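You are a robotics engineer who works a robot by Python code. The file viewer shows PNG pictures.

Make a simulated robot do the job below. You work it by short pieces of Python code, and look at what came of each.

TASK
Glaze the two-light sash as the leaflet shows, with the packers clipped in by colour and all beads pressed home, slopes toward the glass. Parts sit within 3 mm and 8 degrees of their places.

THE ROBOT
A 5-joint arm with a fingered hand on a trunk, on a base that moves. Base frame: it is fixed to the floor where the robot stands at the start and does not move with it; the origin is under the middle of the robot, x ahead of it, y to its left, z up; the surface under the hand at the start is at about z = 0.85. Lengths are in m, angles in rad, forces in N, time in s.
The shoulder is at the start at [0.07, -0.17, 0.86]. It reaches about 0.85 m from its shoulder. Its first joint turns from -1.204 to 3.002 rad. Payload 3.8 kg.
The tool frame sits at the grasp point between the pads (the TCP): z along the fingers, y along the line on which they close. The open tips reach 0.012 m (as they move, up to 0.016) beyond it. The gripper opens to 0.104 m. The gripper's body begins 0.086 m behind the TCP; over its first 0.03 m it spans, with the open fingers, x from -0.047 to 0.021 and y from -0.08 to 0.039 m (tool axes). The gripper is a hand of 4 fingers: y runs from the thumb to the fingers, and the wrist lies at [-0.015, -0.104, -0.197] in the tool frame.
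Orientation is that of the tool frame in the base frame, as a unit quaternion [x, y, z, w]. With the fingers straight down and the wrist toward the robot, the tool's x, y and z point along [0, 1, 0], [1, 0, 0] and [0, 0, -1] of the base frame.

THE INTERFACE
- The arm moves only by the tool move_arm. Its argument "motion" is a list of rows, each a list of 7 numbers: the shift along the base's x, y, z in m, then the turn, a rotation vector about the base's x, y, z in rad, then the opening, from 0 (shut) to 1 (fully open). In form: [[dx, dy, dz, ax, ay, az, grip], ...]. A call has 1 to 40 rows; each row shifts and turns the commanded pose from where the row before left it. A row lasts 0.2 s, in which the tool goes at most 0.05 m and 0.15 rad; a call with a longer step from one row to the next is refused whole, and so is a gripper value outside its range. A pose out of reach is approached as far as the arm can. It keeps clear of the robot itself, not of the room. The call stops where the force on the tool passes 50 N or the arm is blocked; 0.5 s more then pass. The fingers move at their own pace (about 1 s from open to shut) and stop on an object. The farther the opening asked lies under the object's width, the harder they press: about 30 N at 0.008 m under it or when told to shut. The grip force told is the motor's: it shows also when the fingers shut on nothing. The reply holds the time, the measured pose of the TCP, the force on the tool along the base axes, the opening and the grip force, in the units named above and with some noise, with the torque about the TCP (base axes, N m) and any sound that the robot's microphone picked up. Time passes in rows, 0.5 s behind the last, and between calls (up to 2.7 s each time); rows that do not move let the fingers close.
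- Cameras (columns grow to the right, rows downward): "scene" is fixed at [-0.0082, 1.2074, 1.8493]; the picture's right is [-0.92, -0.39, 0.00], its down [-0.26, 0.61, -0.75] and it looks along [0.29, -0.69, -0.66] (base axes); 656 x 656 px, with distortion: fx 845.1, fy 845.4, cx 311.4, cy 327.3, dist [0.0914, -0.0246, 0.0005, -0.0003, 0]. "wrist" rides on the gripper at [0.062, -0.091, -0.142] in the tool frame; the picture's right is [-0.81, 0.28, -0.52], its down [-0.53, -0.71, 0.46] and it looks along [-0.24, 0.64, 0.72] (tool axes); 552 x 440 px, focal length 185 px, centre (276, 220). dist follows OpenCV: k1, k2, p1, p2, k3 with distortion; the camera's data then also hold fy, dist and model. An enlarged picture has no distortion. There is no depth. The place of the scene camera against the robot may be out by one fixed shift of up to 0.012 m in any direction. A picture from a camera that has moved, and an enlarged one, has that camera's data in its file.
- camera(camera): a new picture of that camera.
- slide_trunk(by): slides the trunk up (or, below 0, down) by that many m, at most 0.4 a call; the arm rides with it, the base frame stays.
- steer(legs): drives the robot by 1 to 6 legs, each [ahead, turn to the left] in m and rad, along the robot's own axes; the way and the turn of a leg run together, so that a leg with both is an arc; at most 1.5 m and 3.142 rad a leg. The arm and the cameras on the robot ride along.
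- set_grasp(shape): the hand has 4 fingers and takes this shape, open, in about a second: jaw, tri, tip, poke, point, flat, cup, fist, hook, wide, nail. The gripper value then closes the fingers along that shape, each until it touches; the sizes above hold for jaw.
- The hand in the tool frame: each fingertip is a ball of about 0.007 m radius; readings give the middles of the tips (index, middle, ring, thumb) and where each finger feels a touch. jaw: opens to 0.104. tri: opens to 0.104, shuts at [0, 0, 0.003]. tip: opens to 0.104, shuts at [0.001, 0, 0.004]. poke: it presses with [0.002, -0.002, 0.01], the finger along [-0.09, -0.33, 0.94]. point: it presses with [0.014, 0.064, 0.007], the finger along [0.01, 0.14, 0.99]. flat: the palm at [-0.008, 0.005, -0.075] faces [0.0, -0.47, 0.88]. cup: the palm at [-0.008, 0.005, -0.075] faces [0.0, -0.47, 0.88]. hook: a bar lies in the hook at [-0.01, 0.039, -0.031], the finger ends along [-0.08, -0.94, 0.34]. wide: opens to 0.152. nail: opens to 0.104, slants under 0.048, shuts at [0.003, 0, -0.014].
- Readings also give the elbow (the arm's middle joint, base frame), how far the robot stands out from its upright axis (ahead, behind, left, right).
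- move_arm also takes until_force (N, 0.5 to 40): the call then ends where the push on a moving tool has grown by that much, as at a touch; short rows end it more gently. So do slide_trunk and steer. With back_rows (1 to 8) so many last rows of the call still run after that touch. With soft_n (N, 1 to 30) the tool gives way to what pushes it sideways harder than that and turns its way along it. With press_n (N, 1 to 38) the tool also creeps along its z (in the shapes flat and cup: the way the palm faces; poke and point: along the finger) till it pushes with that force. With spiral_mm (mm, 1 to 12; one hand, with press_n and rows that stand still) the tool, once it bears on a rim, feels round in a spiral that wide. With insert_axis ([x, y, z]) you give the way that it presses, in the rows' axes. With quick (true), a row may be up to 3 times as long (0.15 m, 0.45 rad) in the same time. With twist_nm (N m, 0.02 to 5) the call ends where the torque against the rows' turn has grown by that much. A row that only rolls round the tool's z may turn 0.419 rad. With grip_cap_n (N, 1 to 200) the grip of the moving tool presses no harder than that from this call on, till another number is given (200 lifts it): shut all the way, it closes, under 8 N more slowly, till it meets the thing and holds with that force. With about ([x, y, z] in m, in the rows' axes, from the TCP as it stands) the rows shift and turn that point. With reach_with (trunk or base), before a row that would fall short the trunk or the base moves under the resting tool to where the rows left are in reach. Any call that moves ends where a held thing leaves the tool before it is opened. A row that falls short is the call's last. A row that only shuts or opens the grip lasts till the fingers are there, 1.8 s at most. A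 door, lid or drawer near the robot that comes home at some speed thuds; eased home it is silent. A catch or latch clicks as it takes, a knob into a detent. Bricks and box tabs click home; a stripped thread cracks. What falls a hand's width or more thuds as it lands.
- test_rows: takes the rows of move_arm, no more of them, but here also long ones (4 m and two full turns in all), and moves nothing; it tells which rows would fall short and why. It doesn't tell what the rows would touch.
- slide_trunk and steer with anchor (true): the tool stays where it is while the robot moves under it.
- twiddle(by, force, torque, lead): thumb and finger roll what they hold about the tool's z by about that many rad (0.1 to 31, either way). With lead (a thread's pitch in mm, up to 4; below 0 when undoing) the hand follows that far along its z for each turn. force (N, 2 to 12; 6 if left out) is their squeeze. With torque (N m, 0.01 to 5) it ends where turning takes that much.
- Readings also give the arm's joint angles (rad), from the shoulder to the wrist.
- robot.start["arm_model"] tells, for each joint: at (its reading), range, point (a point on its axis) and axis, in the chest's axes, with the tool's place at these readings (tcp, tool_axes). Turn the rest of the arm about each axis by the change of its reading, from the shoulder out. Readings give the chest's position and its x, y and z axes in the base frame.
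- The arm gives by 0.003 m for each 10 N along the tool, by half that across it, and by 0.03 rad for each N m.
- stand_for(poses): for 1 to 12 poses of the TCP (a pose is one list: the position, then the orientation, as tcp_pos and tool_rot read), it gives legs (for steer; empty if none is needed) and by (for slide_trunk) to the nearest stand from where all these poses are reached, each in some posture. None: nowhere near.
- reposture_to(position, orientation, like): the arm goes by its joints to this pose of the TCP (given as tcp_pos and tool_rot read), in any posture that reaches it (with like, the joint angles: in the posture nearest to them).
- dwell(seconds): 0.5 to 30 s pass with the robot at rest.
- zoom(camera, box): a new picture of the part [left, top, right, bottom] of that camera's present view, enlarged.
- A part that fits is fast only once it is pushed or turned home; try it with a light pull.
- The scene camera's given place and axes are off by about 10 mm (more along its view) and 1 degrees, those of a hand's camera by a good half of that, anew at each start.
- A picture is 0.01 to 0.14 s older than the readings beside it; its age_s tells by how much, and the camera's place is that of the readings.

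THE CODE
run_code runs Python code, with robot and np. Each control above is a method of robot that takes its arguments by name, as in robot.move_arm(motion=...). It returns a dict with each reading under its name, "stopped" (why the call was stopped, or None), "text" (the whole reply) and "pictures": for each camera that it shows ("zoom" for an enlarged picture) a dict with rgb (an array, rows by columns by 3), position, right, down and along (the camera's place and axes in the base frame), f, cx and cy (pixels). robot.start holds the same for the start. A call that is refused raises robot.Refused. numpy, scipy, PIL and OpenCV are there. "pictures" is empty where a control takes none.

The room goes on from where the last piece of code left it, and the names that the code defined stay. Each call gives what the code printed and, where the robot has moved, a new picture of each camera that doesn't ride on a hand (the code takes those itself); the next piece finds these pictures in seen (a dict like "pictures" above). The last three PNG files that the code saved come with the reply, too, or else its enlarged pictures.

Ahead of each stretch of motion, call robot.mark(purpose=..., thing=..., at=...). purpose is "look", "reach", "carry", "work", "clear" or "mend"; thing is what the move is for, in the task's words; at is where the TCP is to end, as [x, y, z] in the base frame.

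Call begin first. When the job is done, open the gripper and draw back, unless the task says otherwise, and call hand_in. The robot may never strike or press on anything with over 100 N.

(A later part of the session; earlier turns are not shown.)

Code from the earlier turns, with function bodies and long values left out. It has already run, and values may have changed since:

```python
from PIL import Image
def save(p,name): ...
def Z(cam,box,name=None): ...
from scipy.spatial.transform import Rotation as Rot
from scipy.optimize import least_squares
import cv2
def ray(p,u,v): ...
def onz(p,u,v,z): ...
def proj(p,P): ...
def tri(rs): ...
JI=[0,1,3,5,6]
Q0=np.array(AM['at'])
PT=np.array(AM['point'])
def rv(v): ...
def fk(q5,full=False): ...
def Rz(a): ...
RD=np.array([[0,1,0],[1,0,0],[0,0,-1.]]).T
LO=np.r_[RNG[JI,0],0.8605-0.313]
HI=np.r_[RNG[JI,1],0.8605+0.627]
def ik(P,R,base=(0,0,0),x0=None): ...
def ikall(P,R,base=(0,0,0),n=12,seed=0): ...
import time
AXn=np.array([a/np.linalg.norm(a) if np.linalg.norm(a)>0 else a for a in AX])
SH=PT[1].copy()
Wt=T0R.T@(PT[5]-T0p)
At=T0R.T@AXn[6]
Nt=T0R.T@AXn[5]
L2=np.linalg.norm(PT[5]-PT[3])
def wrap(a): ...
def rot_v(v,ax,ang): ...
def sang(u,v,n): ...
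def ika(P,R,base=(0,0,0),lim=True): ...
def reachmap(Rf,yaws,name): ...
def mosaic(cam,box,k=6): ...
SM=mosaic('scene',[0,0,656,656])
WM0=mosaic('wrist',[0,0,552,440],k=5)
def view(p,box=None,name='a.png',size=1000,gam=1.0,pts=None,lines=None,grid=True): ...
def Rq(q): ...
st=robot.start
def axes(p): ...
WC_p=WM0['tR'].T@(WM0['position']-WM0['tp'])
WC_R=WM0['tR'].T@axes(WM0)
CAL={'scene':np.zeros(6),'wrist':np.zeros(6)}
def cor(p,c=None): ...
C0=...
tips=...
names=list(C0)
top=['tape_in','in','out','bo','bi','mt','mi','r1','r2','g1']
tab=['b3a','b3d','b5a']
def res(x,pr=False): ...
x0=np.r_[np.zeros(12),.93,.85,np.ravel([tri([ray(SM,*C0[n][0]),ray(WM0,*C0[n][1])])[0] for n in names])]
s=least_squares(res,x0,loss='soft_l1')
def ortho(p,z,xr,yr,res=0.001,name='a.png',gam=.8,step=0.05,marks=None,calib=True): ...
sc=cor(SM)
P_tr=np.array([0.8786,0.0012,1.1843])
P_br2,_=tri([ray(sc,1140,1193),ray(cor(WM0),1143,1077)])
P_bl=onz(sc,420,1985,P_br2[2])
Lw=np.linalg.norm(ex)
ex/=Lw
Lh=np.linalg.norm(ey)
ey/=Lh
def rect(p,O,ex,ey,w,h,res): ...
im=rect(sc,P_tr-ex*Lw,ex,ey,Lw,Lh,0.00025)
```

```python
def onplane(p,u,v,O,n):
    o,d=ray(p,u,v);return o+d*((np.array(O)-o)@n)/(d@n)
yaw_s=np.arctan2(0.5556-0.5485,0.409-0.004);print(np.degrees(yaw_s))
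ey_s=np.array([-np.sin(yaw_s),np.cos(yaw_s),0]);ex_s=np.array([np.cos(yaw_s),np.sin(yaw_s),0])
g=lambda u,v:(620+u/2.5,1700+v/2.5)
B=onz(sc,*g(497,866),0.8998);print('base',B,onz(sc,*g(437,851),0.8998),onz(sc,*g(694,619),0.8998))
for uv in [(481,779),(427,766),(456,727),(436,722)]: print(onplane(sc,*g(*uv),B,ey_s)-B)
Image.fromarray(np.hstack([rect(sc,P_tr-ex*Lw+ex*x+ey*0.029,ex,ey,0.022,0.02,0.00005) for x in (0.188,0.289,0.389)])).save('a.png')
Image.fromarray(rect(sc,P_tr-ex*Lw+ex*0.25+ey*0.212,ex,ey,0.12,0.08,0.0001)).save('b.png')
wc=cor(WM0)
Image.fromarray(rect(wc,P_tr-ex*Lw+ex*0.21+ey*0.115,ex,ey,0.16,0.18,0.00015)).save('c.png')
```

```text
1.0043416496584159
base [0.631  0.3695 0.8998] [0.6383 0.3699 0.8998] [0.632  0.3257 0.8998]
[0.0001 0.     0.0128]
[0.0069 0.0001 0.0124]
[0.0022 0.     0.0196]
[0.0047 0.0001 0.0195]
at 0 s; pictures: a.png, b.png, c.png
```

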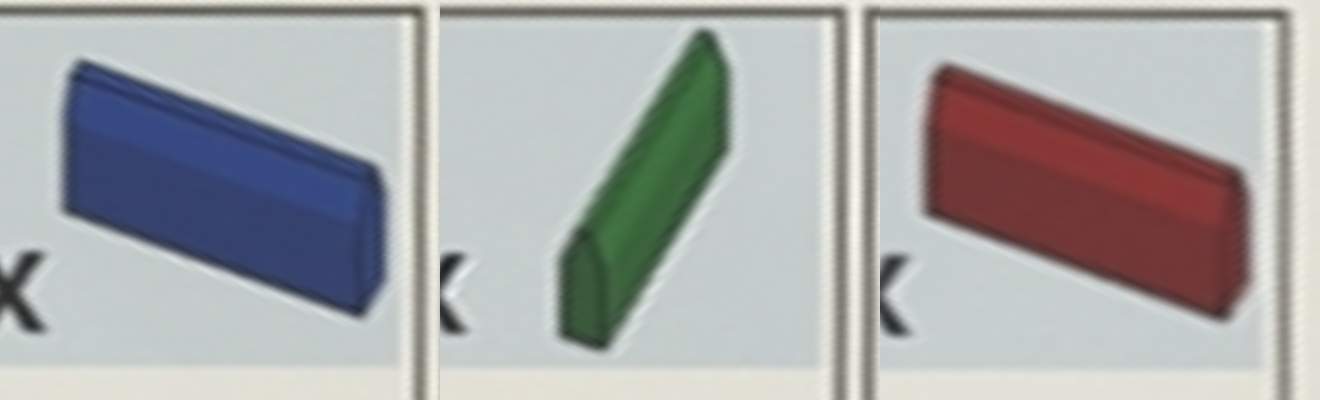

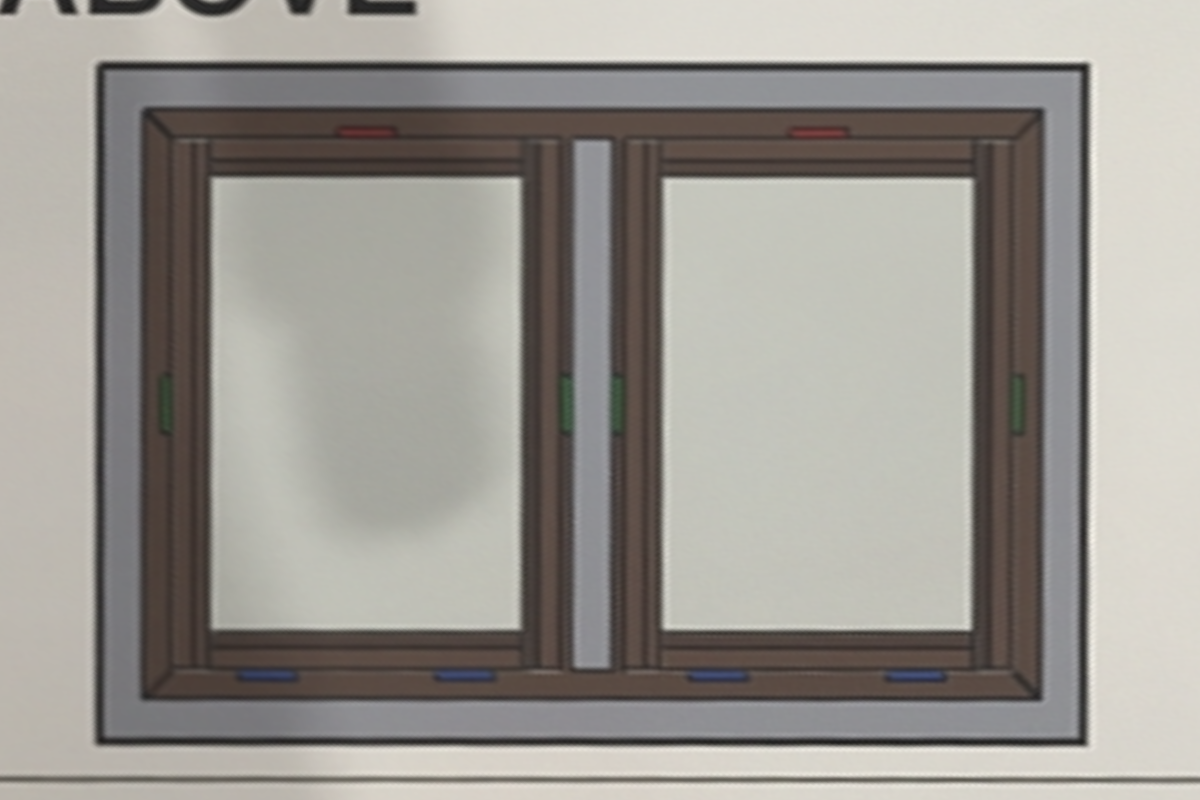

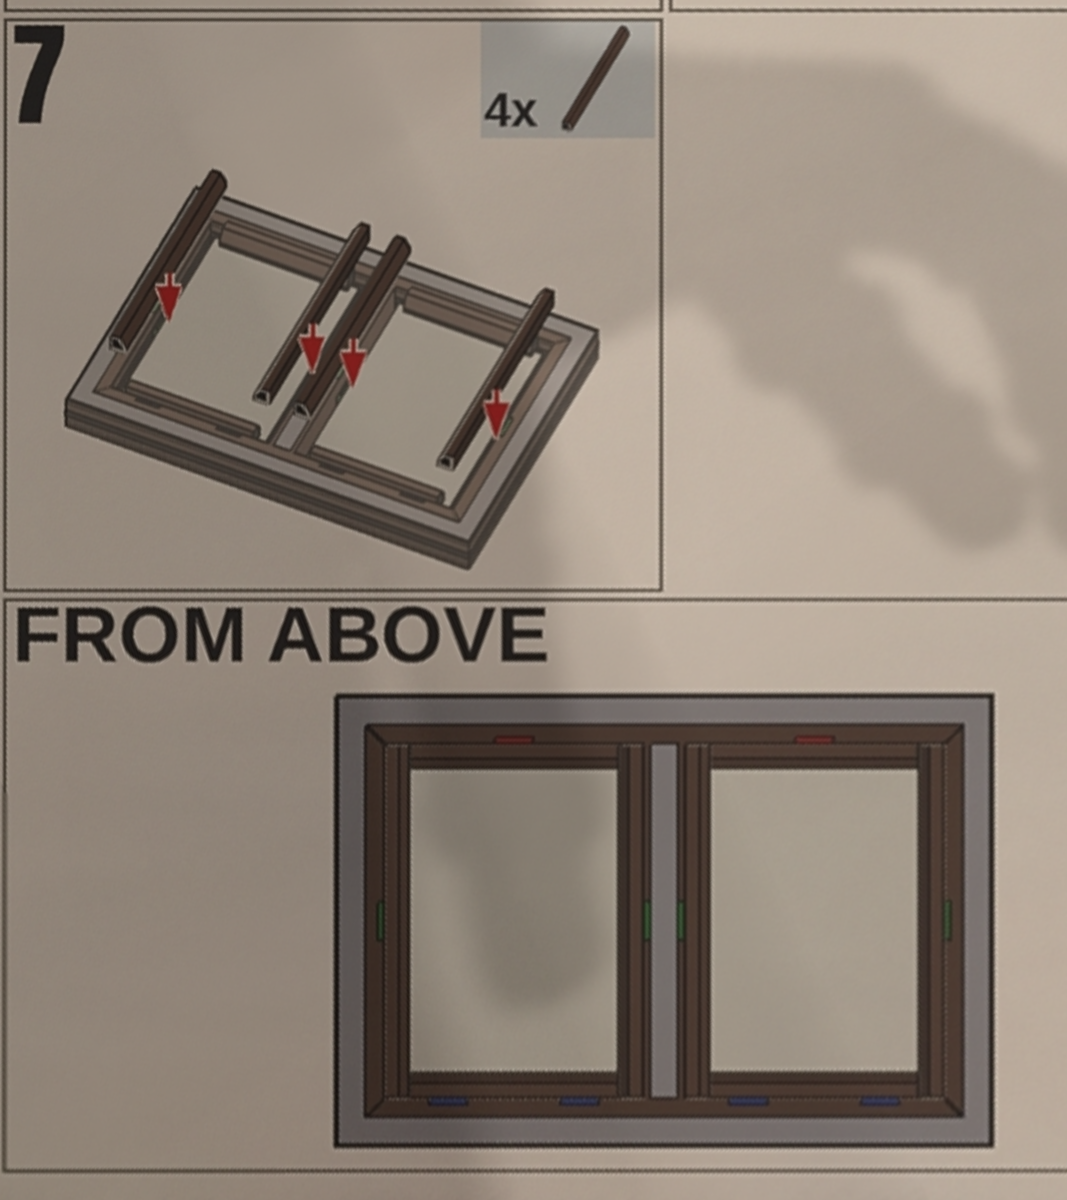

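```python
view(SM,[1130,1960,1290,2130],'a.png',900,gam=.55)
view(WM0,[380,1950,580,2189],'b.png',900,gam=.55)
view(SM,[2200,1400,3903,3903],'c.png',1250,gam=.8)
for n,uv,z in [('leg',(2600,2550),0),('leg2',(2715,2320),0)]: print(n,onz(sc,*uv,z))
```

```text
leg [ 0.2686 -0.457   0.    ]
leg2 [ 0.258  -0.6297  0.    ]
at 0 s; pictures: a.png, b.png, c.png
```

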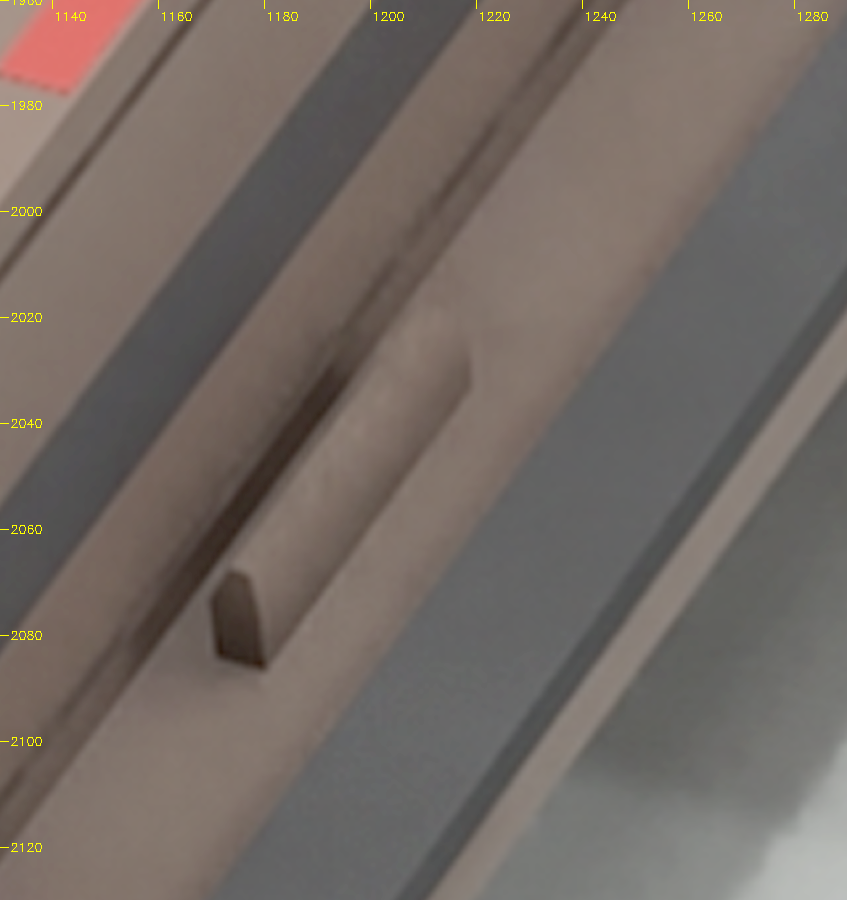

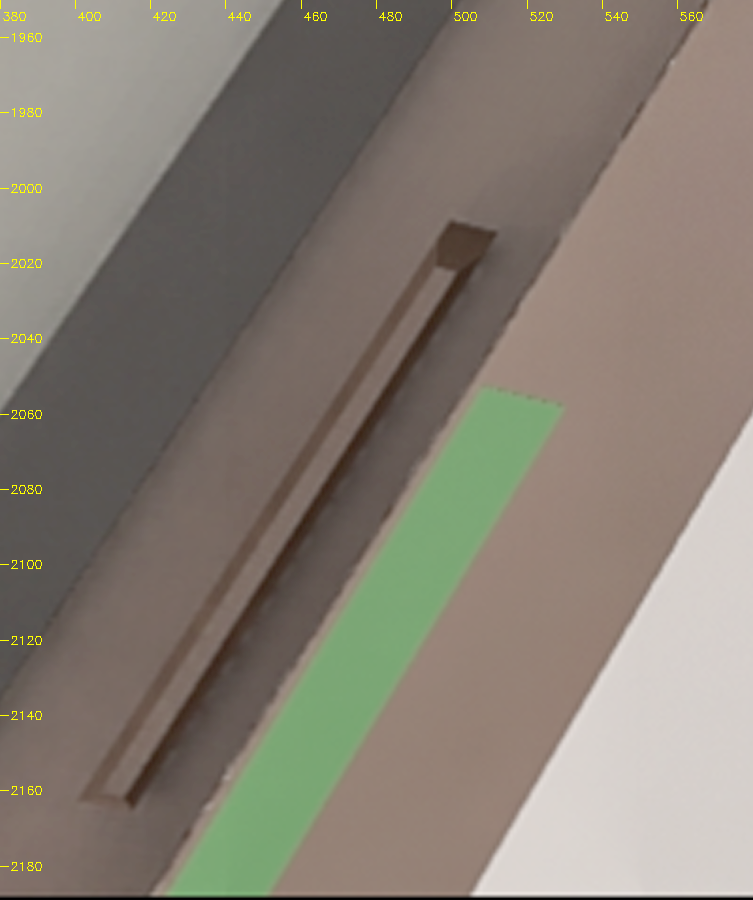

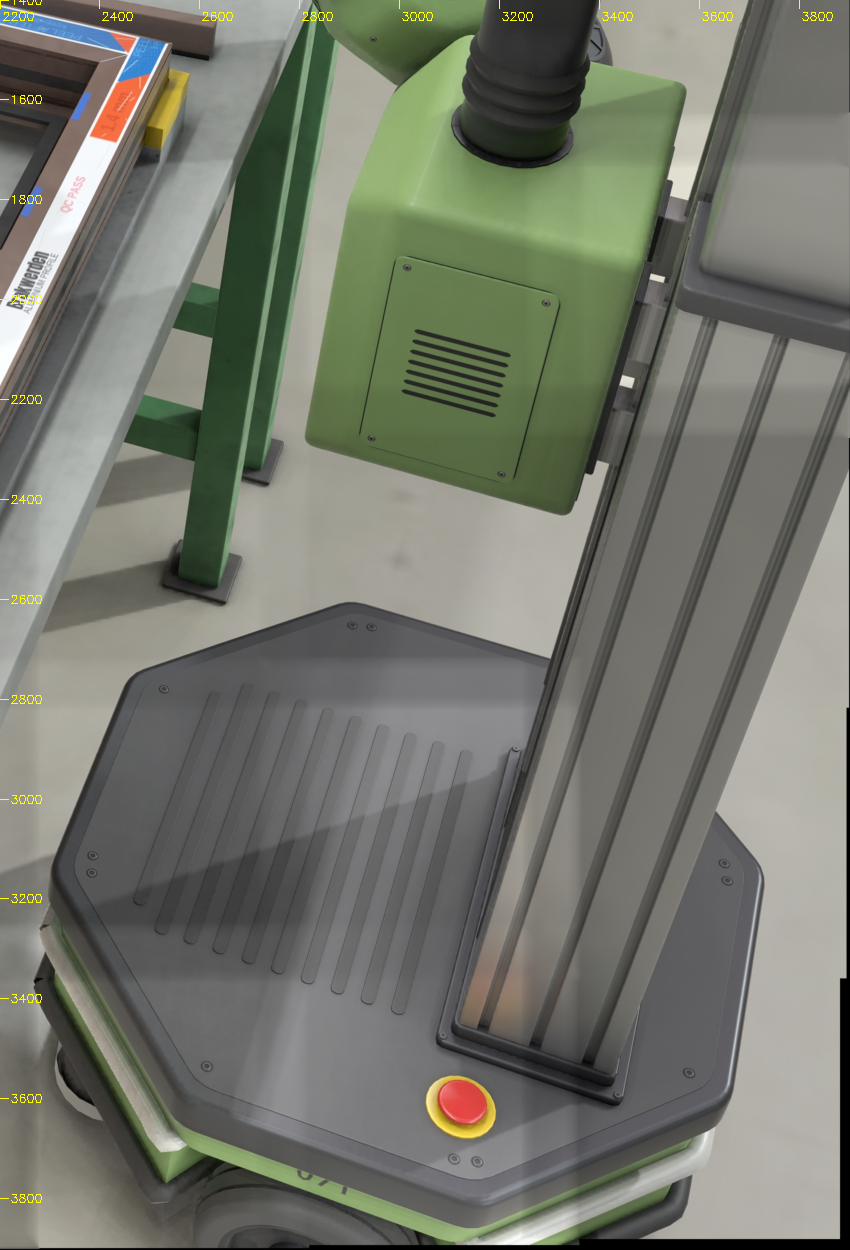

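```python
SO=np.array([0.5556,0.0044,0.9196])
def sl(P): d=np.array(P)-SO;return np.array([d@ex_s,d@ey_s,d[2]])
g=lambda u,v:(1130+u/5.294,1960+v/5.294)
F=onplane(sc,*g(100,712),SO,ex_s);F2=onplane(sc,*g(130,685),SO,ex_s);print('foot',sl(F),sl(F2))
for zf in (0.8796,0.8786):
    B=onz(sc,*g(265,668),zf);print(zf,sl(B),sl(onz(sc,*g(218,657),zf)),sl(onz(sc,*g(470,385),zf)),[sl(onplane(sc,*g(*uv),B,ey_s)) for uv in [(240,569),(212,602)]])
    h=lambda u,v:(380+u/3.766,1950+v/3.766)
    print(sl(onz(wc,*h(452,220),zf)),sl(onz(wc,*h(497,232),zf)),sl(onz(wc,*h(483,388),.9196)),sl(onz(wc,*h(565,407),.9196)),sl(onz(wc,*h(400,520),.9196)))
print(tri([ray(sc,1050+906,1150+387),ray(wc,*h(452,220))]))
g=lambda u,v:(2200+u/.4994,1400+v/.4994)
for z in (0.25,0.3,0.35):
    print(z,[onz(sc,*g(*uv),z)[:2] for uv in [(350,605),(132,678),(55,875),(185,1105),(480,1182),(722,1095),(760,870),(460,1025),(612,1075),(520,760)]])
for uv in [(308,440),(570,513),(352,205),(415,205),(645,258)]: print(onplane(sc,*g(*uv),[0,0.1,0],np.array([0,1,0])),onplane(sc,*g(*uv),[0,0.12,0],np.array([0,1,0])))
```

```text
foot [-0.      0.3305 -0.0383] [-0.      0.3272 -0.0391]
0.8796 [-0.0055  0.3227 -0.04  ] [-0.0028  0.3228 -0.04  ] [-0.0055  0.299  -0.04  ] [array([-0.0046,  0.3227, -0.0333]), array([-0.0027,  0.3227, -0.0362])]
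[-0.1165  0.0062 -0.04  ] [-0.1165  0.0035 -0.04  ] [-0.1144 -0.0003  0.    ] [-0.1143 -0.0046  0.    ] [-0.1195 -0.0003  0.    ]
0.8786 [-0.0049  0.3217 -0.041 ] [-0.0022  0.3219 -0.041 ] [-0.0049  0.2981 -0.041 ] [array([-0.004 ,  0.3217, -0.0342]), array([-0.0021,  0.3217, -0.0372])]
[-0.1166  0.0062 -0.041 ] [-0.1167  0.0035 -0.041 ] [-0.1144 -0.0003  0.    ] [-0.1143 -0.0046  0.    ] [-0.1195 -0.0003  0.    ]
(array([0.4391, 0.0086, 0.88  ]), [np.float64(2.714362942666067e-06), np.float64(2.714362942776586e-06)])
0.25 [array([ 0.1063, -0.2454]), array([ 0.2499, -0.1018]), array([0.2472, 0.1012]), array([0.104 , 0.2467]), array([-0.0961,  0.2256]), array([-0.2385,  0.0962]), array([-0.2398, -0.1064]), array([-0.0589,  0.1113]), array([-0.1653,  0.1099]), array([-0.0539, -0.1399])]
0.3 [array([ 0.1026, -0.1996]), array([ 0.2416, -0.0605]), array([0.239 , 0.1361]), array([0.1004, 0.2771]), array([-0.0934,  0.2566]), array([-0.2314,  0.1312]), array([-0.2326, -0.065 ]), array([-0.0574,  0.1459]), array([-0.1604,  0.1445]), array([-0.0525, -0.0974])]
0.35 [array([ 0.0989, -0.1538]), array([ 0.2334, -0.0192]), array([0.2308, 0.171 ]), array([0.0967, 0.3074]), array([-0.0908,  0.2876]), array([-0.2242,  0.1663]), array([-0.2255, -0.0235]), array([-0.0559,  0.1804]), array([-0.1556,  0.1791]), array([-0.0512, -0.0549])]
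[0.1228 0.1    0.7567] [0.1204 0.12   0.7762]
[-0.0335  0.1     0.757 ] [-0.0331  0.12    0.7765]
[0.1228 0.1    0.9406] [0.1204 0.12   0.9568]
[0.0894 0.1    0.9514] [0.0875 0.12   0.9674]
[-0.0338  0.1     0.9545] [-0.0334  0.12    0.9704]
at 0 s; pictures: none, as the robot has not moved
```

```python
def Rt(yaw,lean=0,pitch=0):
    # lean>0: hand body leans toward tool -x (index side faces the wall); pitch>0: fingers swing ahead (toward tool +y)
    return Rz(np.radians(yaw))@RD@rv([0,np.radians(lean),0])@rv([-np.radians(pitch),0,0])
print(Rt(0,20)[:,2],Rt(0,0,20)[:,2])
xs=np.arange(-0.1,0.85,0.04);ys=np.arange(-0.9,0.3,0.04)
reachmap(lambda y:Rt(y,20),[-120,-90,-60,-30,0,30,60,90,120],'a.png')
reachmap(lambda y:Rt(y,-20),[-120,-90,-60,-30,0,30,60,90,120],'b.png')
```

```text
[ 0.      0.342  -0.9397] [ 0.342   0.     -0.9397]
at 0 s; pictures: a.png, b.png
```

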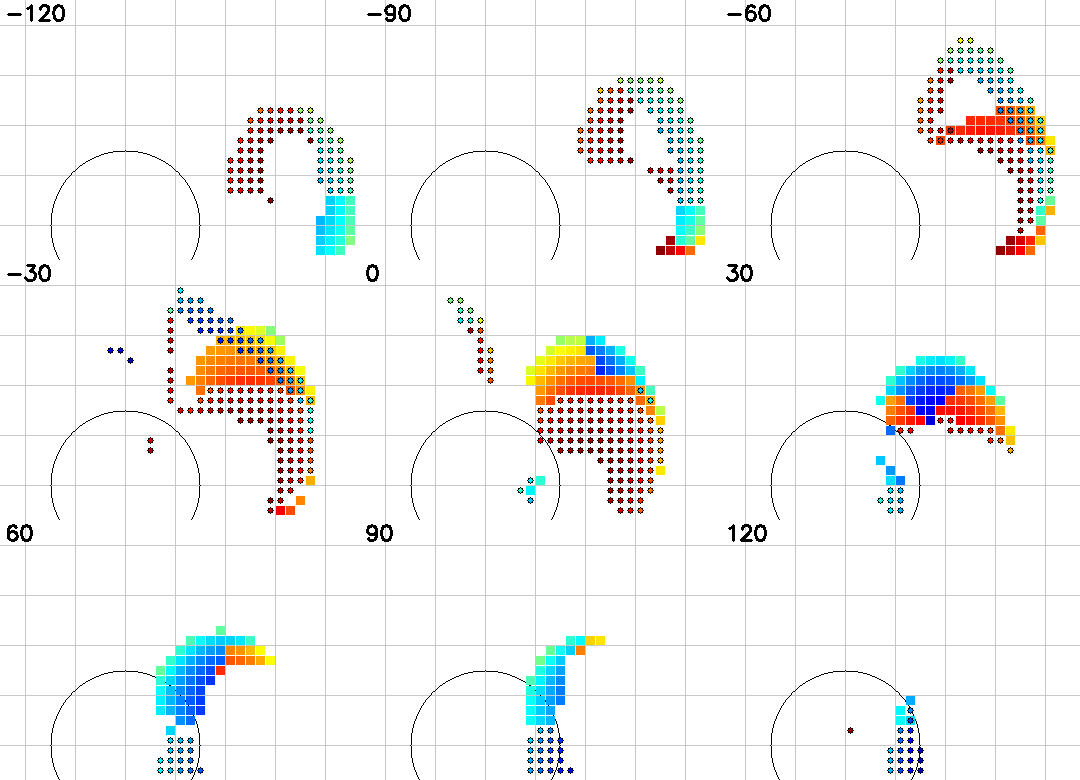

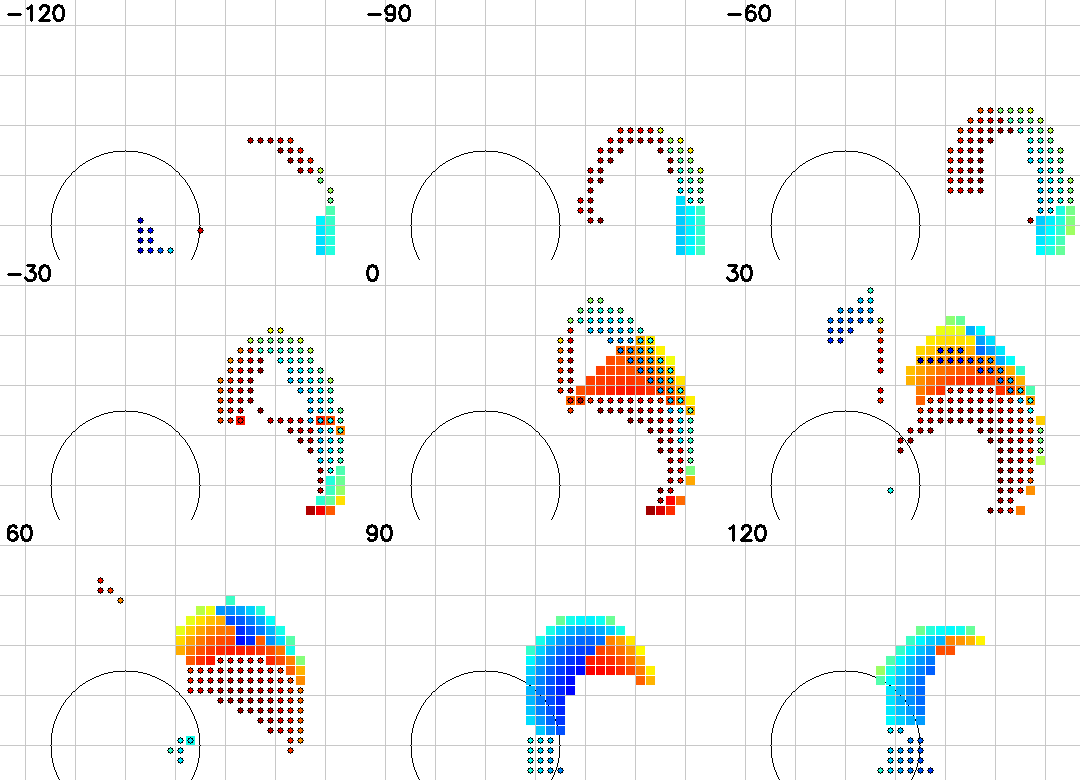

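```python
LOG=[]
def rec(r,show=True):
    global last
    last=r;LOG.append({k:v for k,v in r.items() if k!='pictures'})
    if show: print(r['text'])
    return r
robot.mark(purpose='reach',thing='blue packer',at=[0.636,0.078,0.911])
rec(robot.set_grasp(shape='tip'))
rec(robot.move_arm(motion=[[0,0,0,0,0,0,0.5]]))
H1=Z('scene',[205,10,325,130]);H1['cam']='scene';view(H1,None,'a.png',1000,gam=.8)
H2=Z('wrist',[200,130,420,350]);H2['cam']='wrist';view(H2,None,'b.png',900,gam=.7)
```

```text
time_s: 0.9
tcp_pos: [0.5955, -0.0509, 1.1108]
tool_rot: [0.707, 0.707, 0.0, 0.0]
contact_force: [-0.4, -0.3, -0.3]
torque: [-0.02, -0.03, -0.02]
gripper_width: 0.1032
finger_force: 0.0
shape: tip
fingertips: [[0.0014, 0.0578, 0.0028], [-0.0087, -0.003, -0.0427], [-0.0251, -0.0066, -0.0493], [0.0, -0.0582, 0.002]]
joint angles: [2.217, -0.169, 0.0, 0.367, 0.0, -1.937, 0.169]
elbow: [0.3192, -0.1117, 1.0828]
trunk travel left (down, up): [-0.313, 0.627]
robot x, y, heading: [-0.0015, 0.0021, 0.002]
stands out: [0.663, 0.272, 0.309, 0.309]
chest position: [-0.0002, 0.001, 0.8605]
chest axes: [[1.0, 0.0, 0.0], [0.0, 1.0, 0.0001], [0.0, -0.0001, 1.0]]
time_s: 2.6
tcp_pos: [0.5955, -0.0509, 1.1107]
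tool_rot: [0.707, 0.707, 0.0, 0.0]
contact_force: [0.0, -0.2, -0.3]
mean force: [-0.01, -0.14, -0.03]
torque: [-0.02, 0.0, -0.02]
gripper_width: 0.0501
finger_force: 0.2
shape: tip
fingertips: [[0.0, 0.0337, 0.0036], [-0.0092, -0.0025, -0.0468], [-0.0252, -0.0073, -0.0551], [-0.0004, -0.034, 0.0033]]
joint angles: [2.217, -0.169, 0.0, 0.368, 0.0, -1.937, 0.169]
elbow: [0.3202, -0.1106, 1.0851]
joints allow a turn about the tool's z of: [0.0, 0.0]
trunk travel left (down, up): [-0.313, 0.627]
robot x, y, heading: [-0.0015, 0.0021, 0.002]
stands out: [0.65, 0.272, 0.309, 0.309]
chest position: [-0.0002, 0.001, 0.8605]
chest axes: [[1.0, 0.0, -0.0001], [0.0, 1.0, 0.0001], [0.0001, -0.0001, 1.0]]
at 3 s; pictures: scene, a.png, b.png
```

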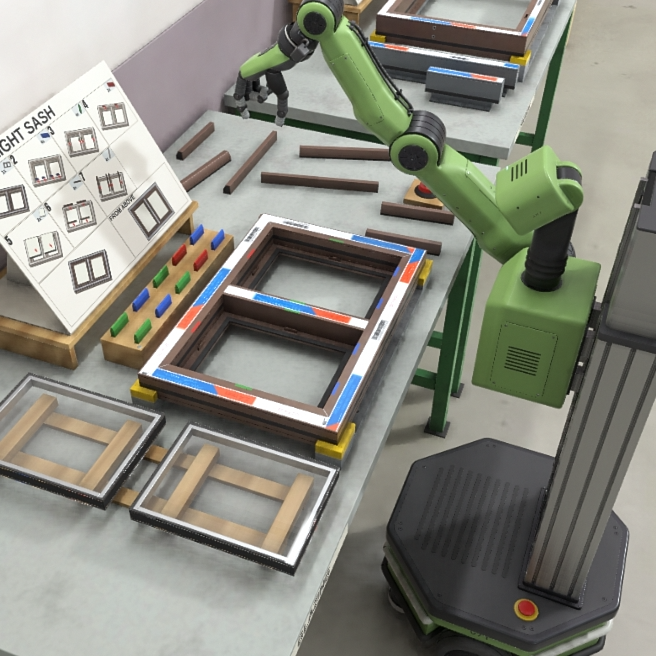

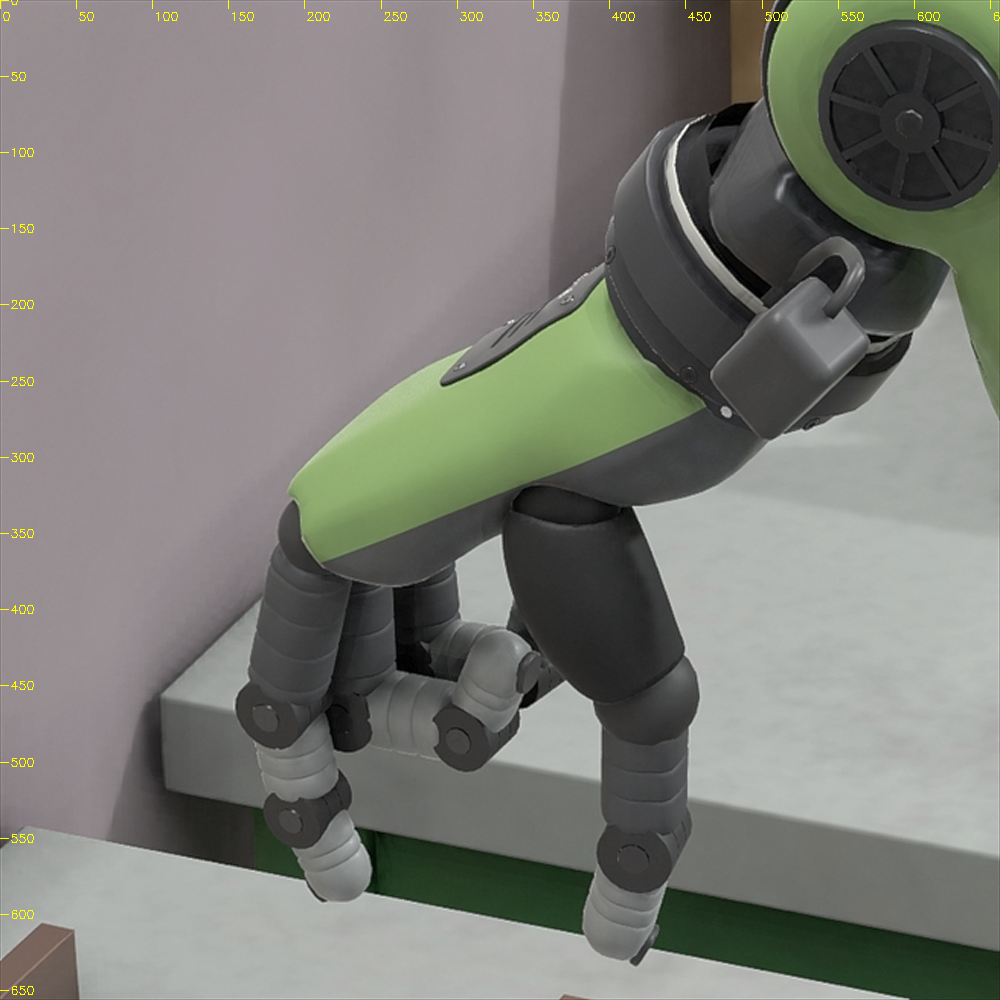

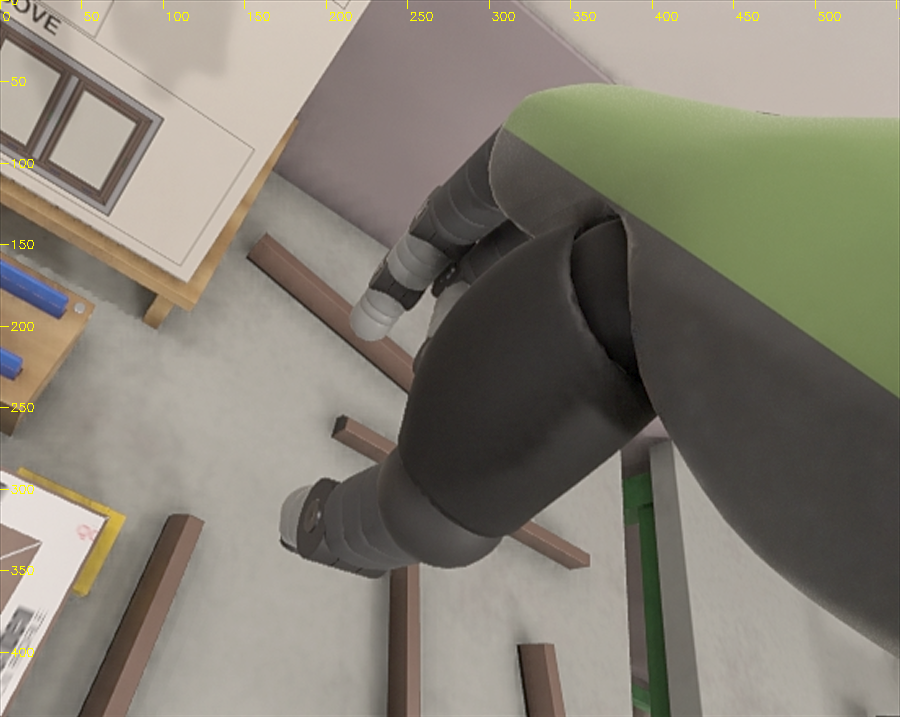

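```python
tp=np.array(last['tcp_pos']);tR=Rq(last['tool_rot']);h1=cor(H1);h2=cor(H2)
k=.656
def tl(P): return tR.T@(P-tp)
for n,uv,x in [('ix tip',(341,871),0),('ix dip',(291,821),.008),('ix pip',(264,716),.009),('th tip',(617,927),0),('th ip',(633,858),.009),('th mp',(646,700),0),('md dip',(459,741),0),('md pip',(345,715),0),('md tip',(500,660),-.009)]:
    print(n,tl(onplane(h1,uv[0]*k,uv[1]*k,tp+tR@[x,0,0],tR[:,0])))
k2=552/900
for n,a,b in [('ix tip',(341,871),(374,317)),('th ip',(633,858),(314,515))]:
    P,e=tri([ray(h1,a[0]*k,a[1]*k),ray(h2,b[0]*k2,b[1]*k2)]);print(n,tl(P),e)
print(h1['f']/1.6*0.001/k,'px per mm')
```

```text
ix tip [0.     0.0328 0.0042]
ix dip [ 0.008   0.0402 -0.0098]
ix pip [ 0.009   0.0448 -0.0338]
th tip [ 0.     -0.0328  0.0041]
th ip [ 0.009 -0.041 -0.018]
th mp [ 0.     -0.0406 -0.0498]
md dip [ 0.      0.0032 -0.032 ]
md pip [ 0.      0.03   -0.0328]
md tip [-0.009  -0.0027 -0.0476]
ix tip [-0.0005  0.0336  0.004 ] [np.float64(0.000748228056485048), np.float64(0.0007482280564852052)]
th ip [ 0.0076 -0.04   -0.0173] [np.float64(0.000350929496064922), np.float64(0.0003509294960651882)]
4.4270198170731705 px per mm
at 3 s; pictures: none, as the robot has not moved
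```

```python
def S2W(x,y,z=0): return SO+ex_s*x+ey_s*y+np.array([0,0,z])
def rectm(x0,x1,y0,y1): return [S2W(x0,y0)[:2],S2W(x1,y0)[:2],S2W(x1,y1)[:2],S2W(x0,y1)[:2]]
op=[rectm(-.257,0,0,.187),rectm(-.257,0,.217,.404)]
ortho(WM0,0.8796,[0.40,0.58],[-0.02,0.2],0.0002,'a.png',gam=.55,step=.02,marks=op)
ortho(SM,0.8796,[0.40,0.58],[-0.02,0.2],0.0002,'b.png',gam=.5,step=.02,marks=op)
ortho(SM,0.9196,[0.25,0.6],[-0.04,0.46],0.00035,'c.png',gam=.7,step=.02,marks=op)
```

```text
at 3 s; pictures: a.png, b.png, c.png
```

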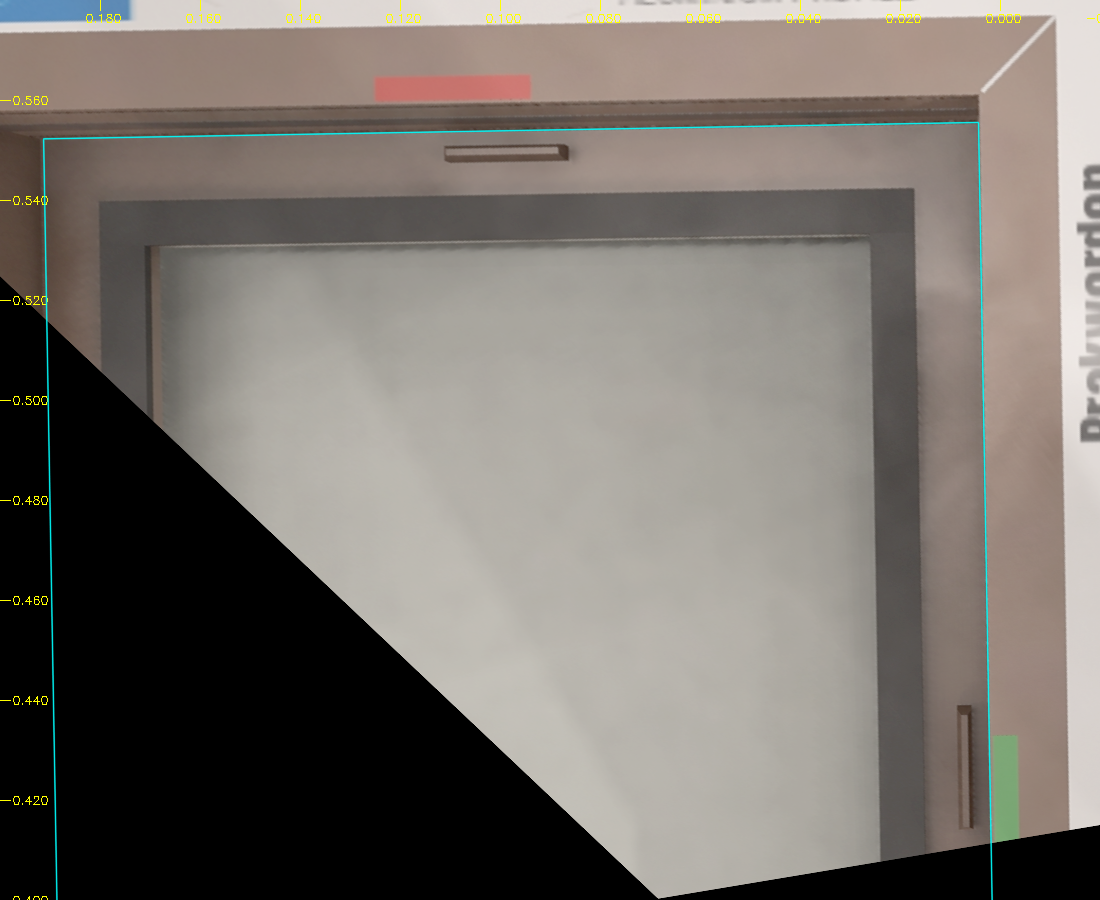

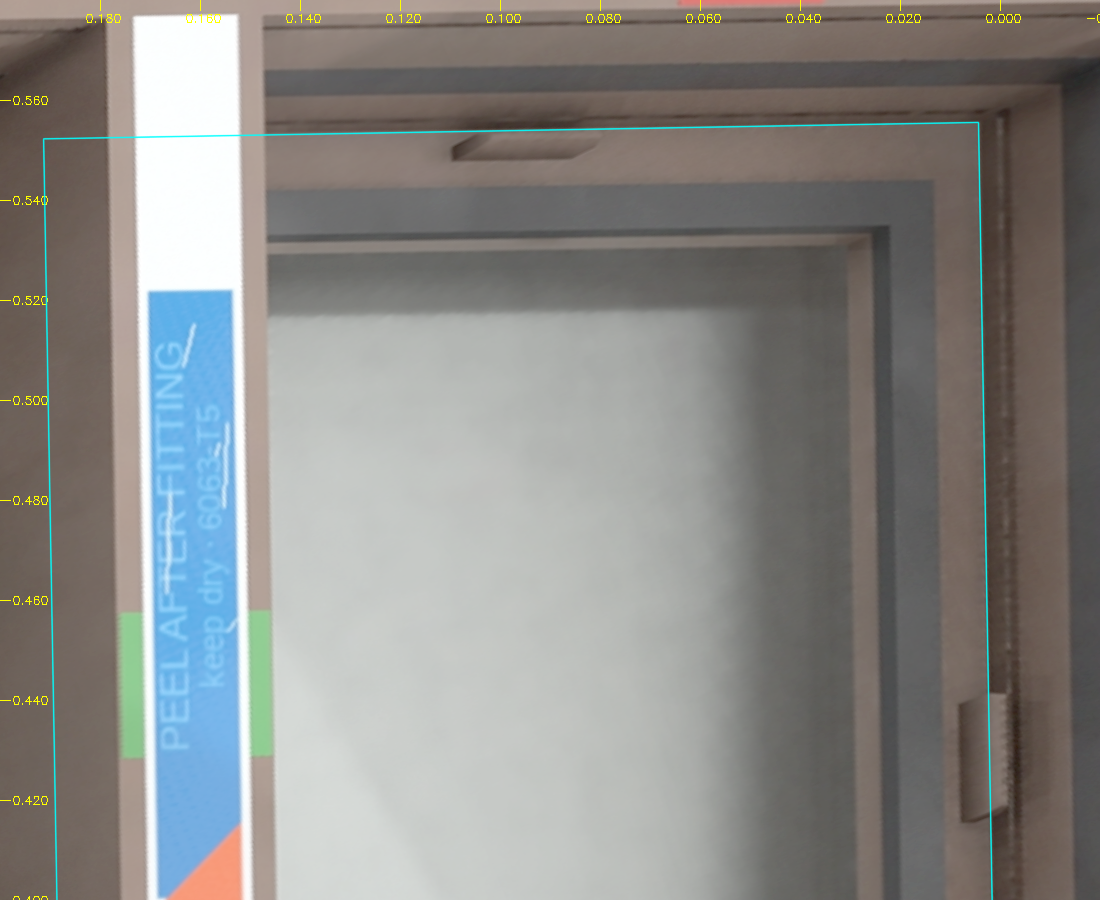

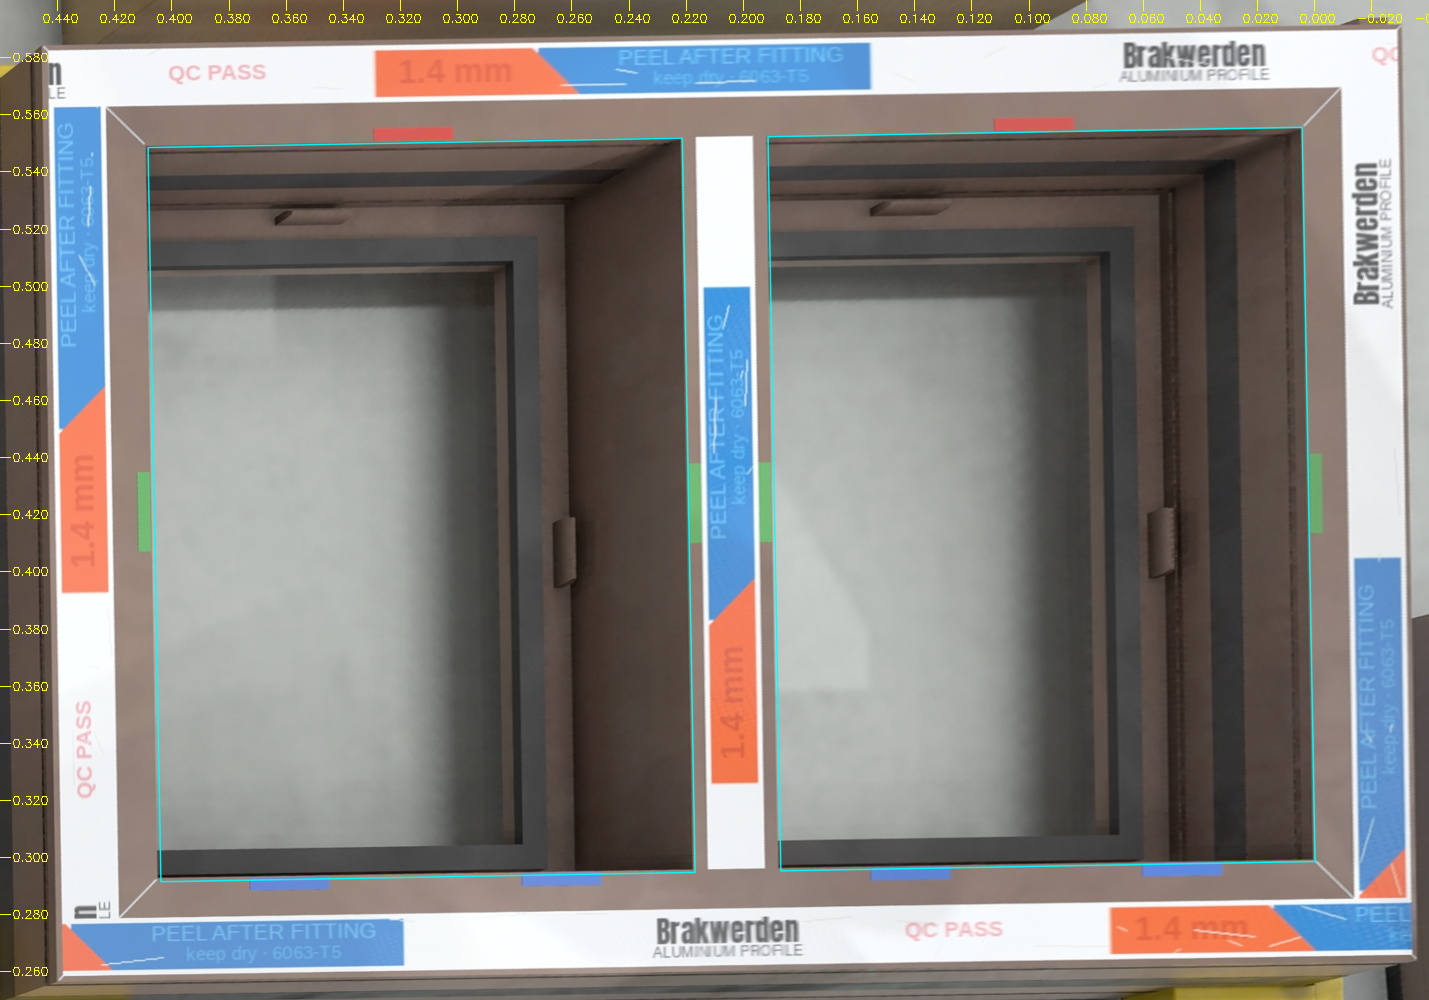

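```python
HV=np.linspace(0.10,0.62,40)  # chest height above the TCP
def ikv(Pl,Rl):
    """Pl (N,2) local xy, Rl (N,3,3). returns q (N,5), dh (N) chest above TCP, margin (N)"""
    N=len(Pl);W=np.c_[Pl,np.zeros(N)]+Rl@Wt;a=Rl@At;nt=Rl@Nt
    best=np.full(N,-9.);bq=np.zeros((N,5));bh=np.zeros(N)
    def ev(W,a,h,sn,sb):
        Wh=W-h[...,None]*np.array([0,0,1.])
        n=np.cross(Wh-SH,a);n=sn*n/(np.linalg.norm(n,axis=-1,keepdims=True)+1e-12)
        b=np.cross(AXn[0],n);b=sb*b/(np.linalg.norm(b,axis=-1,keepdims=True)+1e-12)
        d1=sang(AXn[1],b,AXn[0]);d2=sang(rot_v(AXn[3],AXn[0],d1),n,b)
        T=lambda v: rot_v(rot_v(v,AXn[0],d1),b,d2)
        E=SH+T(PT[3]-SH)
        return np.linalg.norm(Wh-E,axis=-1)-L2,Wh,n,d1,d2,T,E
    for sn in (1,-1):
        for sb in (1,-1):
            res=ev(W[:,None],a[:,None],np.broadcast_to(HV,(N,len(HV))),sn,sb)[0]
            I,J=np.where((res[:,:-1]*res[:,1:]<0)&(np.abs(np.diff(res,axis=1))<0.06))
            if not len(I): continue
            w=res[I,J]/(res[I,J]-res[I,J+1]);h=HV[J]+w*(HV[1]-HV[0]);slope=np.abs(res[I,J]-res[I,J+1])/(HV[1]-HV[0])
            r,Wh,n,d1,d2,T,E=ev(W[I],a[I],h,sn,sb)
            d4=sang(T(PT[5]-PT[3]),Wh-E,n);d6=sang(rot_v(T(AXn[6]),n,d4),a[I],n);d7=sang(n,nt[I],a[I])
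            q=Q0[JI]+np.stack([d1,d2,d4,d6,d7],1);mid=(LO[:5]+HI[:5])/2;q=wrap(q-mid)+mid
            m=np.minimum(q-LO[:5],HI[:5]-q);m[:,2]=np.minimum(q[:,2]-.25,HI[2]-q[:,2]);m=m.min(1)
            m=np.minimum(m,(slope-.1)*1.0);m=np.minimum(m,(h-0.15)*4)
            o=np.argsort(m);I,m,q,h=I[o],m[o],q[o],h[o];u=m>best[I]
            best[I[u]]=m[u];bq[I[u]]=q[u];bh[I[u]]=h[u]
    return bq,bh,best
GX=np.arange(-0.2,0.86,0.025);GY=np.arange(-0.9,0.1,0.025);GP=np.arange(-150,151,7.5)
from scipy.interpolate import RegularGridInterpolator as RGI
TAB={}
def table(lean,pitch=0):
    if (lean,pitch) not in TAB:
        X,Y=np.meshgrid(GX,GY,indexing='ij');P=np.c_[X.ravel(),Y.ravel()];M=[];Hh=[]
        for ps in GP:
            q,h,m=ikv(P,np.broadcast_to(Rt(ps,lean,pitch),(len(P),3,3)));M.append(np.maximum(m,-.3).reshape(X.shape));Hh.append(h.reshape(X.shape))
        TAB[lean,pitch]=(np.stack(M,-1),np.stack(Hh,-1))
    return TAB[lean,pitch]
t=time.time();table(10);print(time.time()-t)
def showtab(lean,pitch,yaws,name):
    M,Hh=table(lean,pitch);tiles=[]
    for yaw in yaws:
        k=np.argmin(abs(GP-yaw));im=np.full((280,300,3),255,np.uint8);px=lambda x,y:(int(round((0.2-y)*250)),int(round((0.9-x)*250)))
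        for i,x in enumerate(GX):
            for j,y in enumerate(GY):
                if M[i,j,k]>0:
                    c=cv2.applyColorMap(np.uint8([[(Hh[i,j,k]-.1)/.52*255]]),cv2.COLORMAP_JET)[0,0].tolist();u,v=px(x,y);r=3 if M[i,j,k]>.15 else 1
                    cv2.rectangle(im,(u-r,v-r),(u+r,v+r),c,-1)
        for g in np.arange(-0.8,0.81,0.2):
            cv2.line(im,px(-1,g),px(1,g),(160,160,160));cv2.line(im,px(g,-1),px(g,1),(160,160,160))
        cv2.circle(im,px(0,0),75,(0,0,0));cv2.putText(im,str(yaw),(5,20),0,.7,(0,0,0),2);tiles.append(im)
    cv2.imwrite(name,np.vstack([np.hstack(tiles[i:i+4]) for i in range(0,len(tiles),4)]))
showtab(10,0,[-90,-60,-45,-30,-15,0,15,30,45,60,75,90],'a.png')
showtab(-10,0,[-90,-60,-30,-15,0,15,30,45,60,75,90,105],'b.png')
```

```text
11.205836534500122
at 3 s; pictures: a.png, b.png
```

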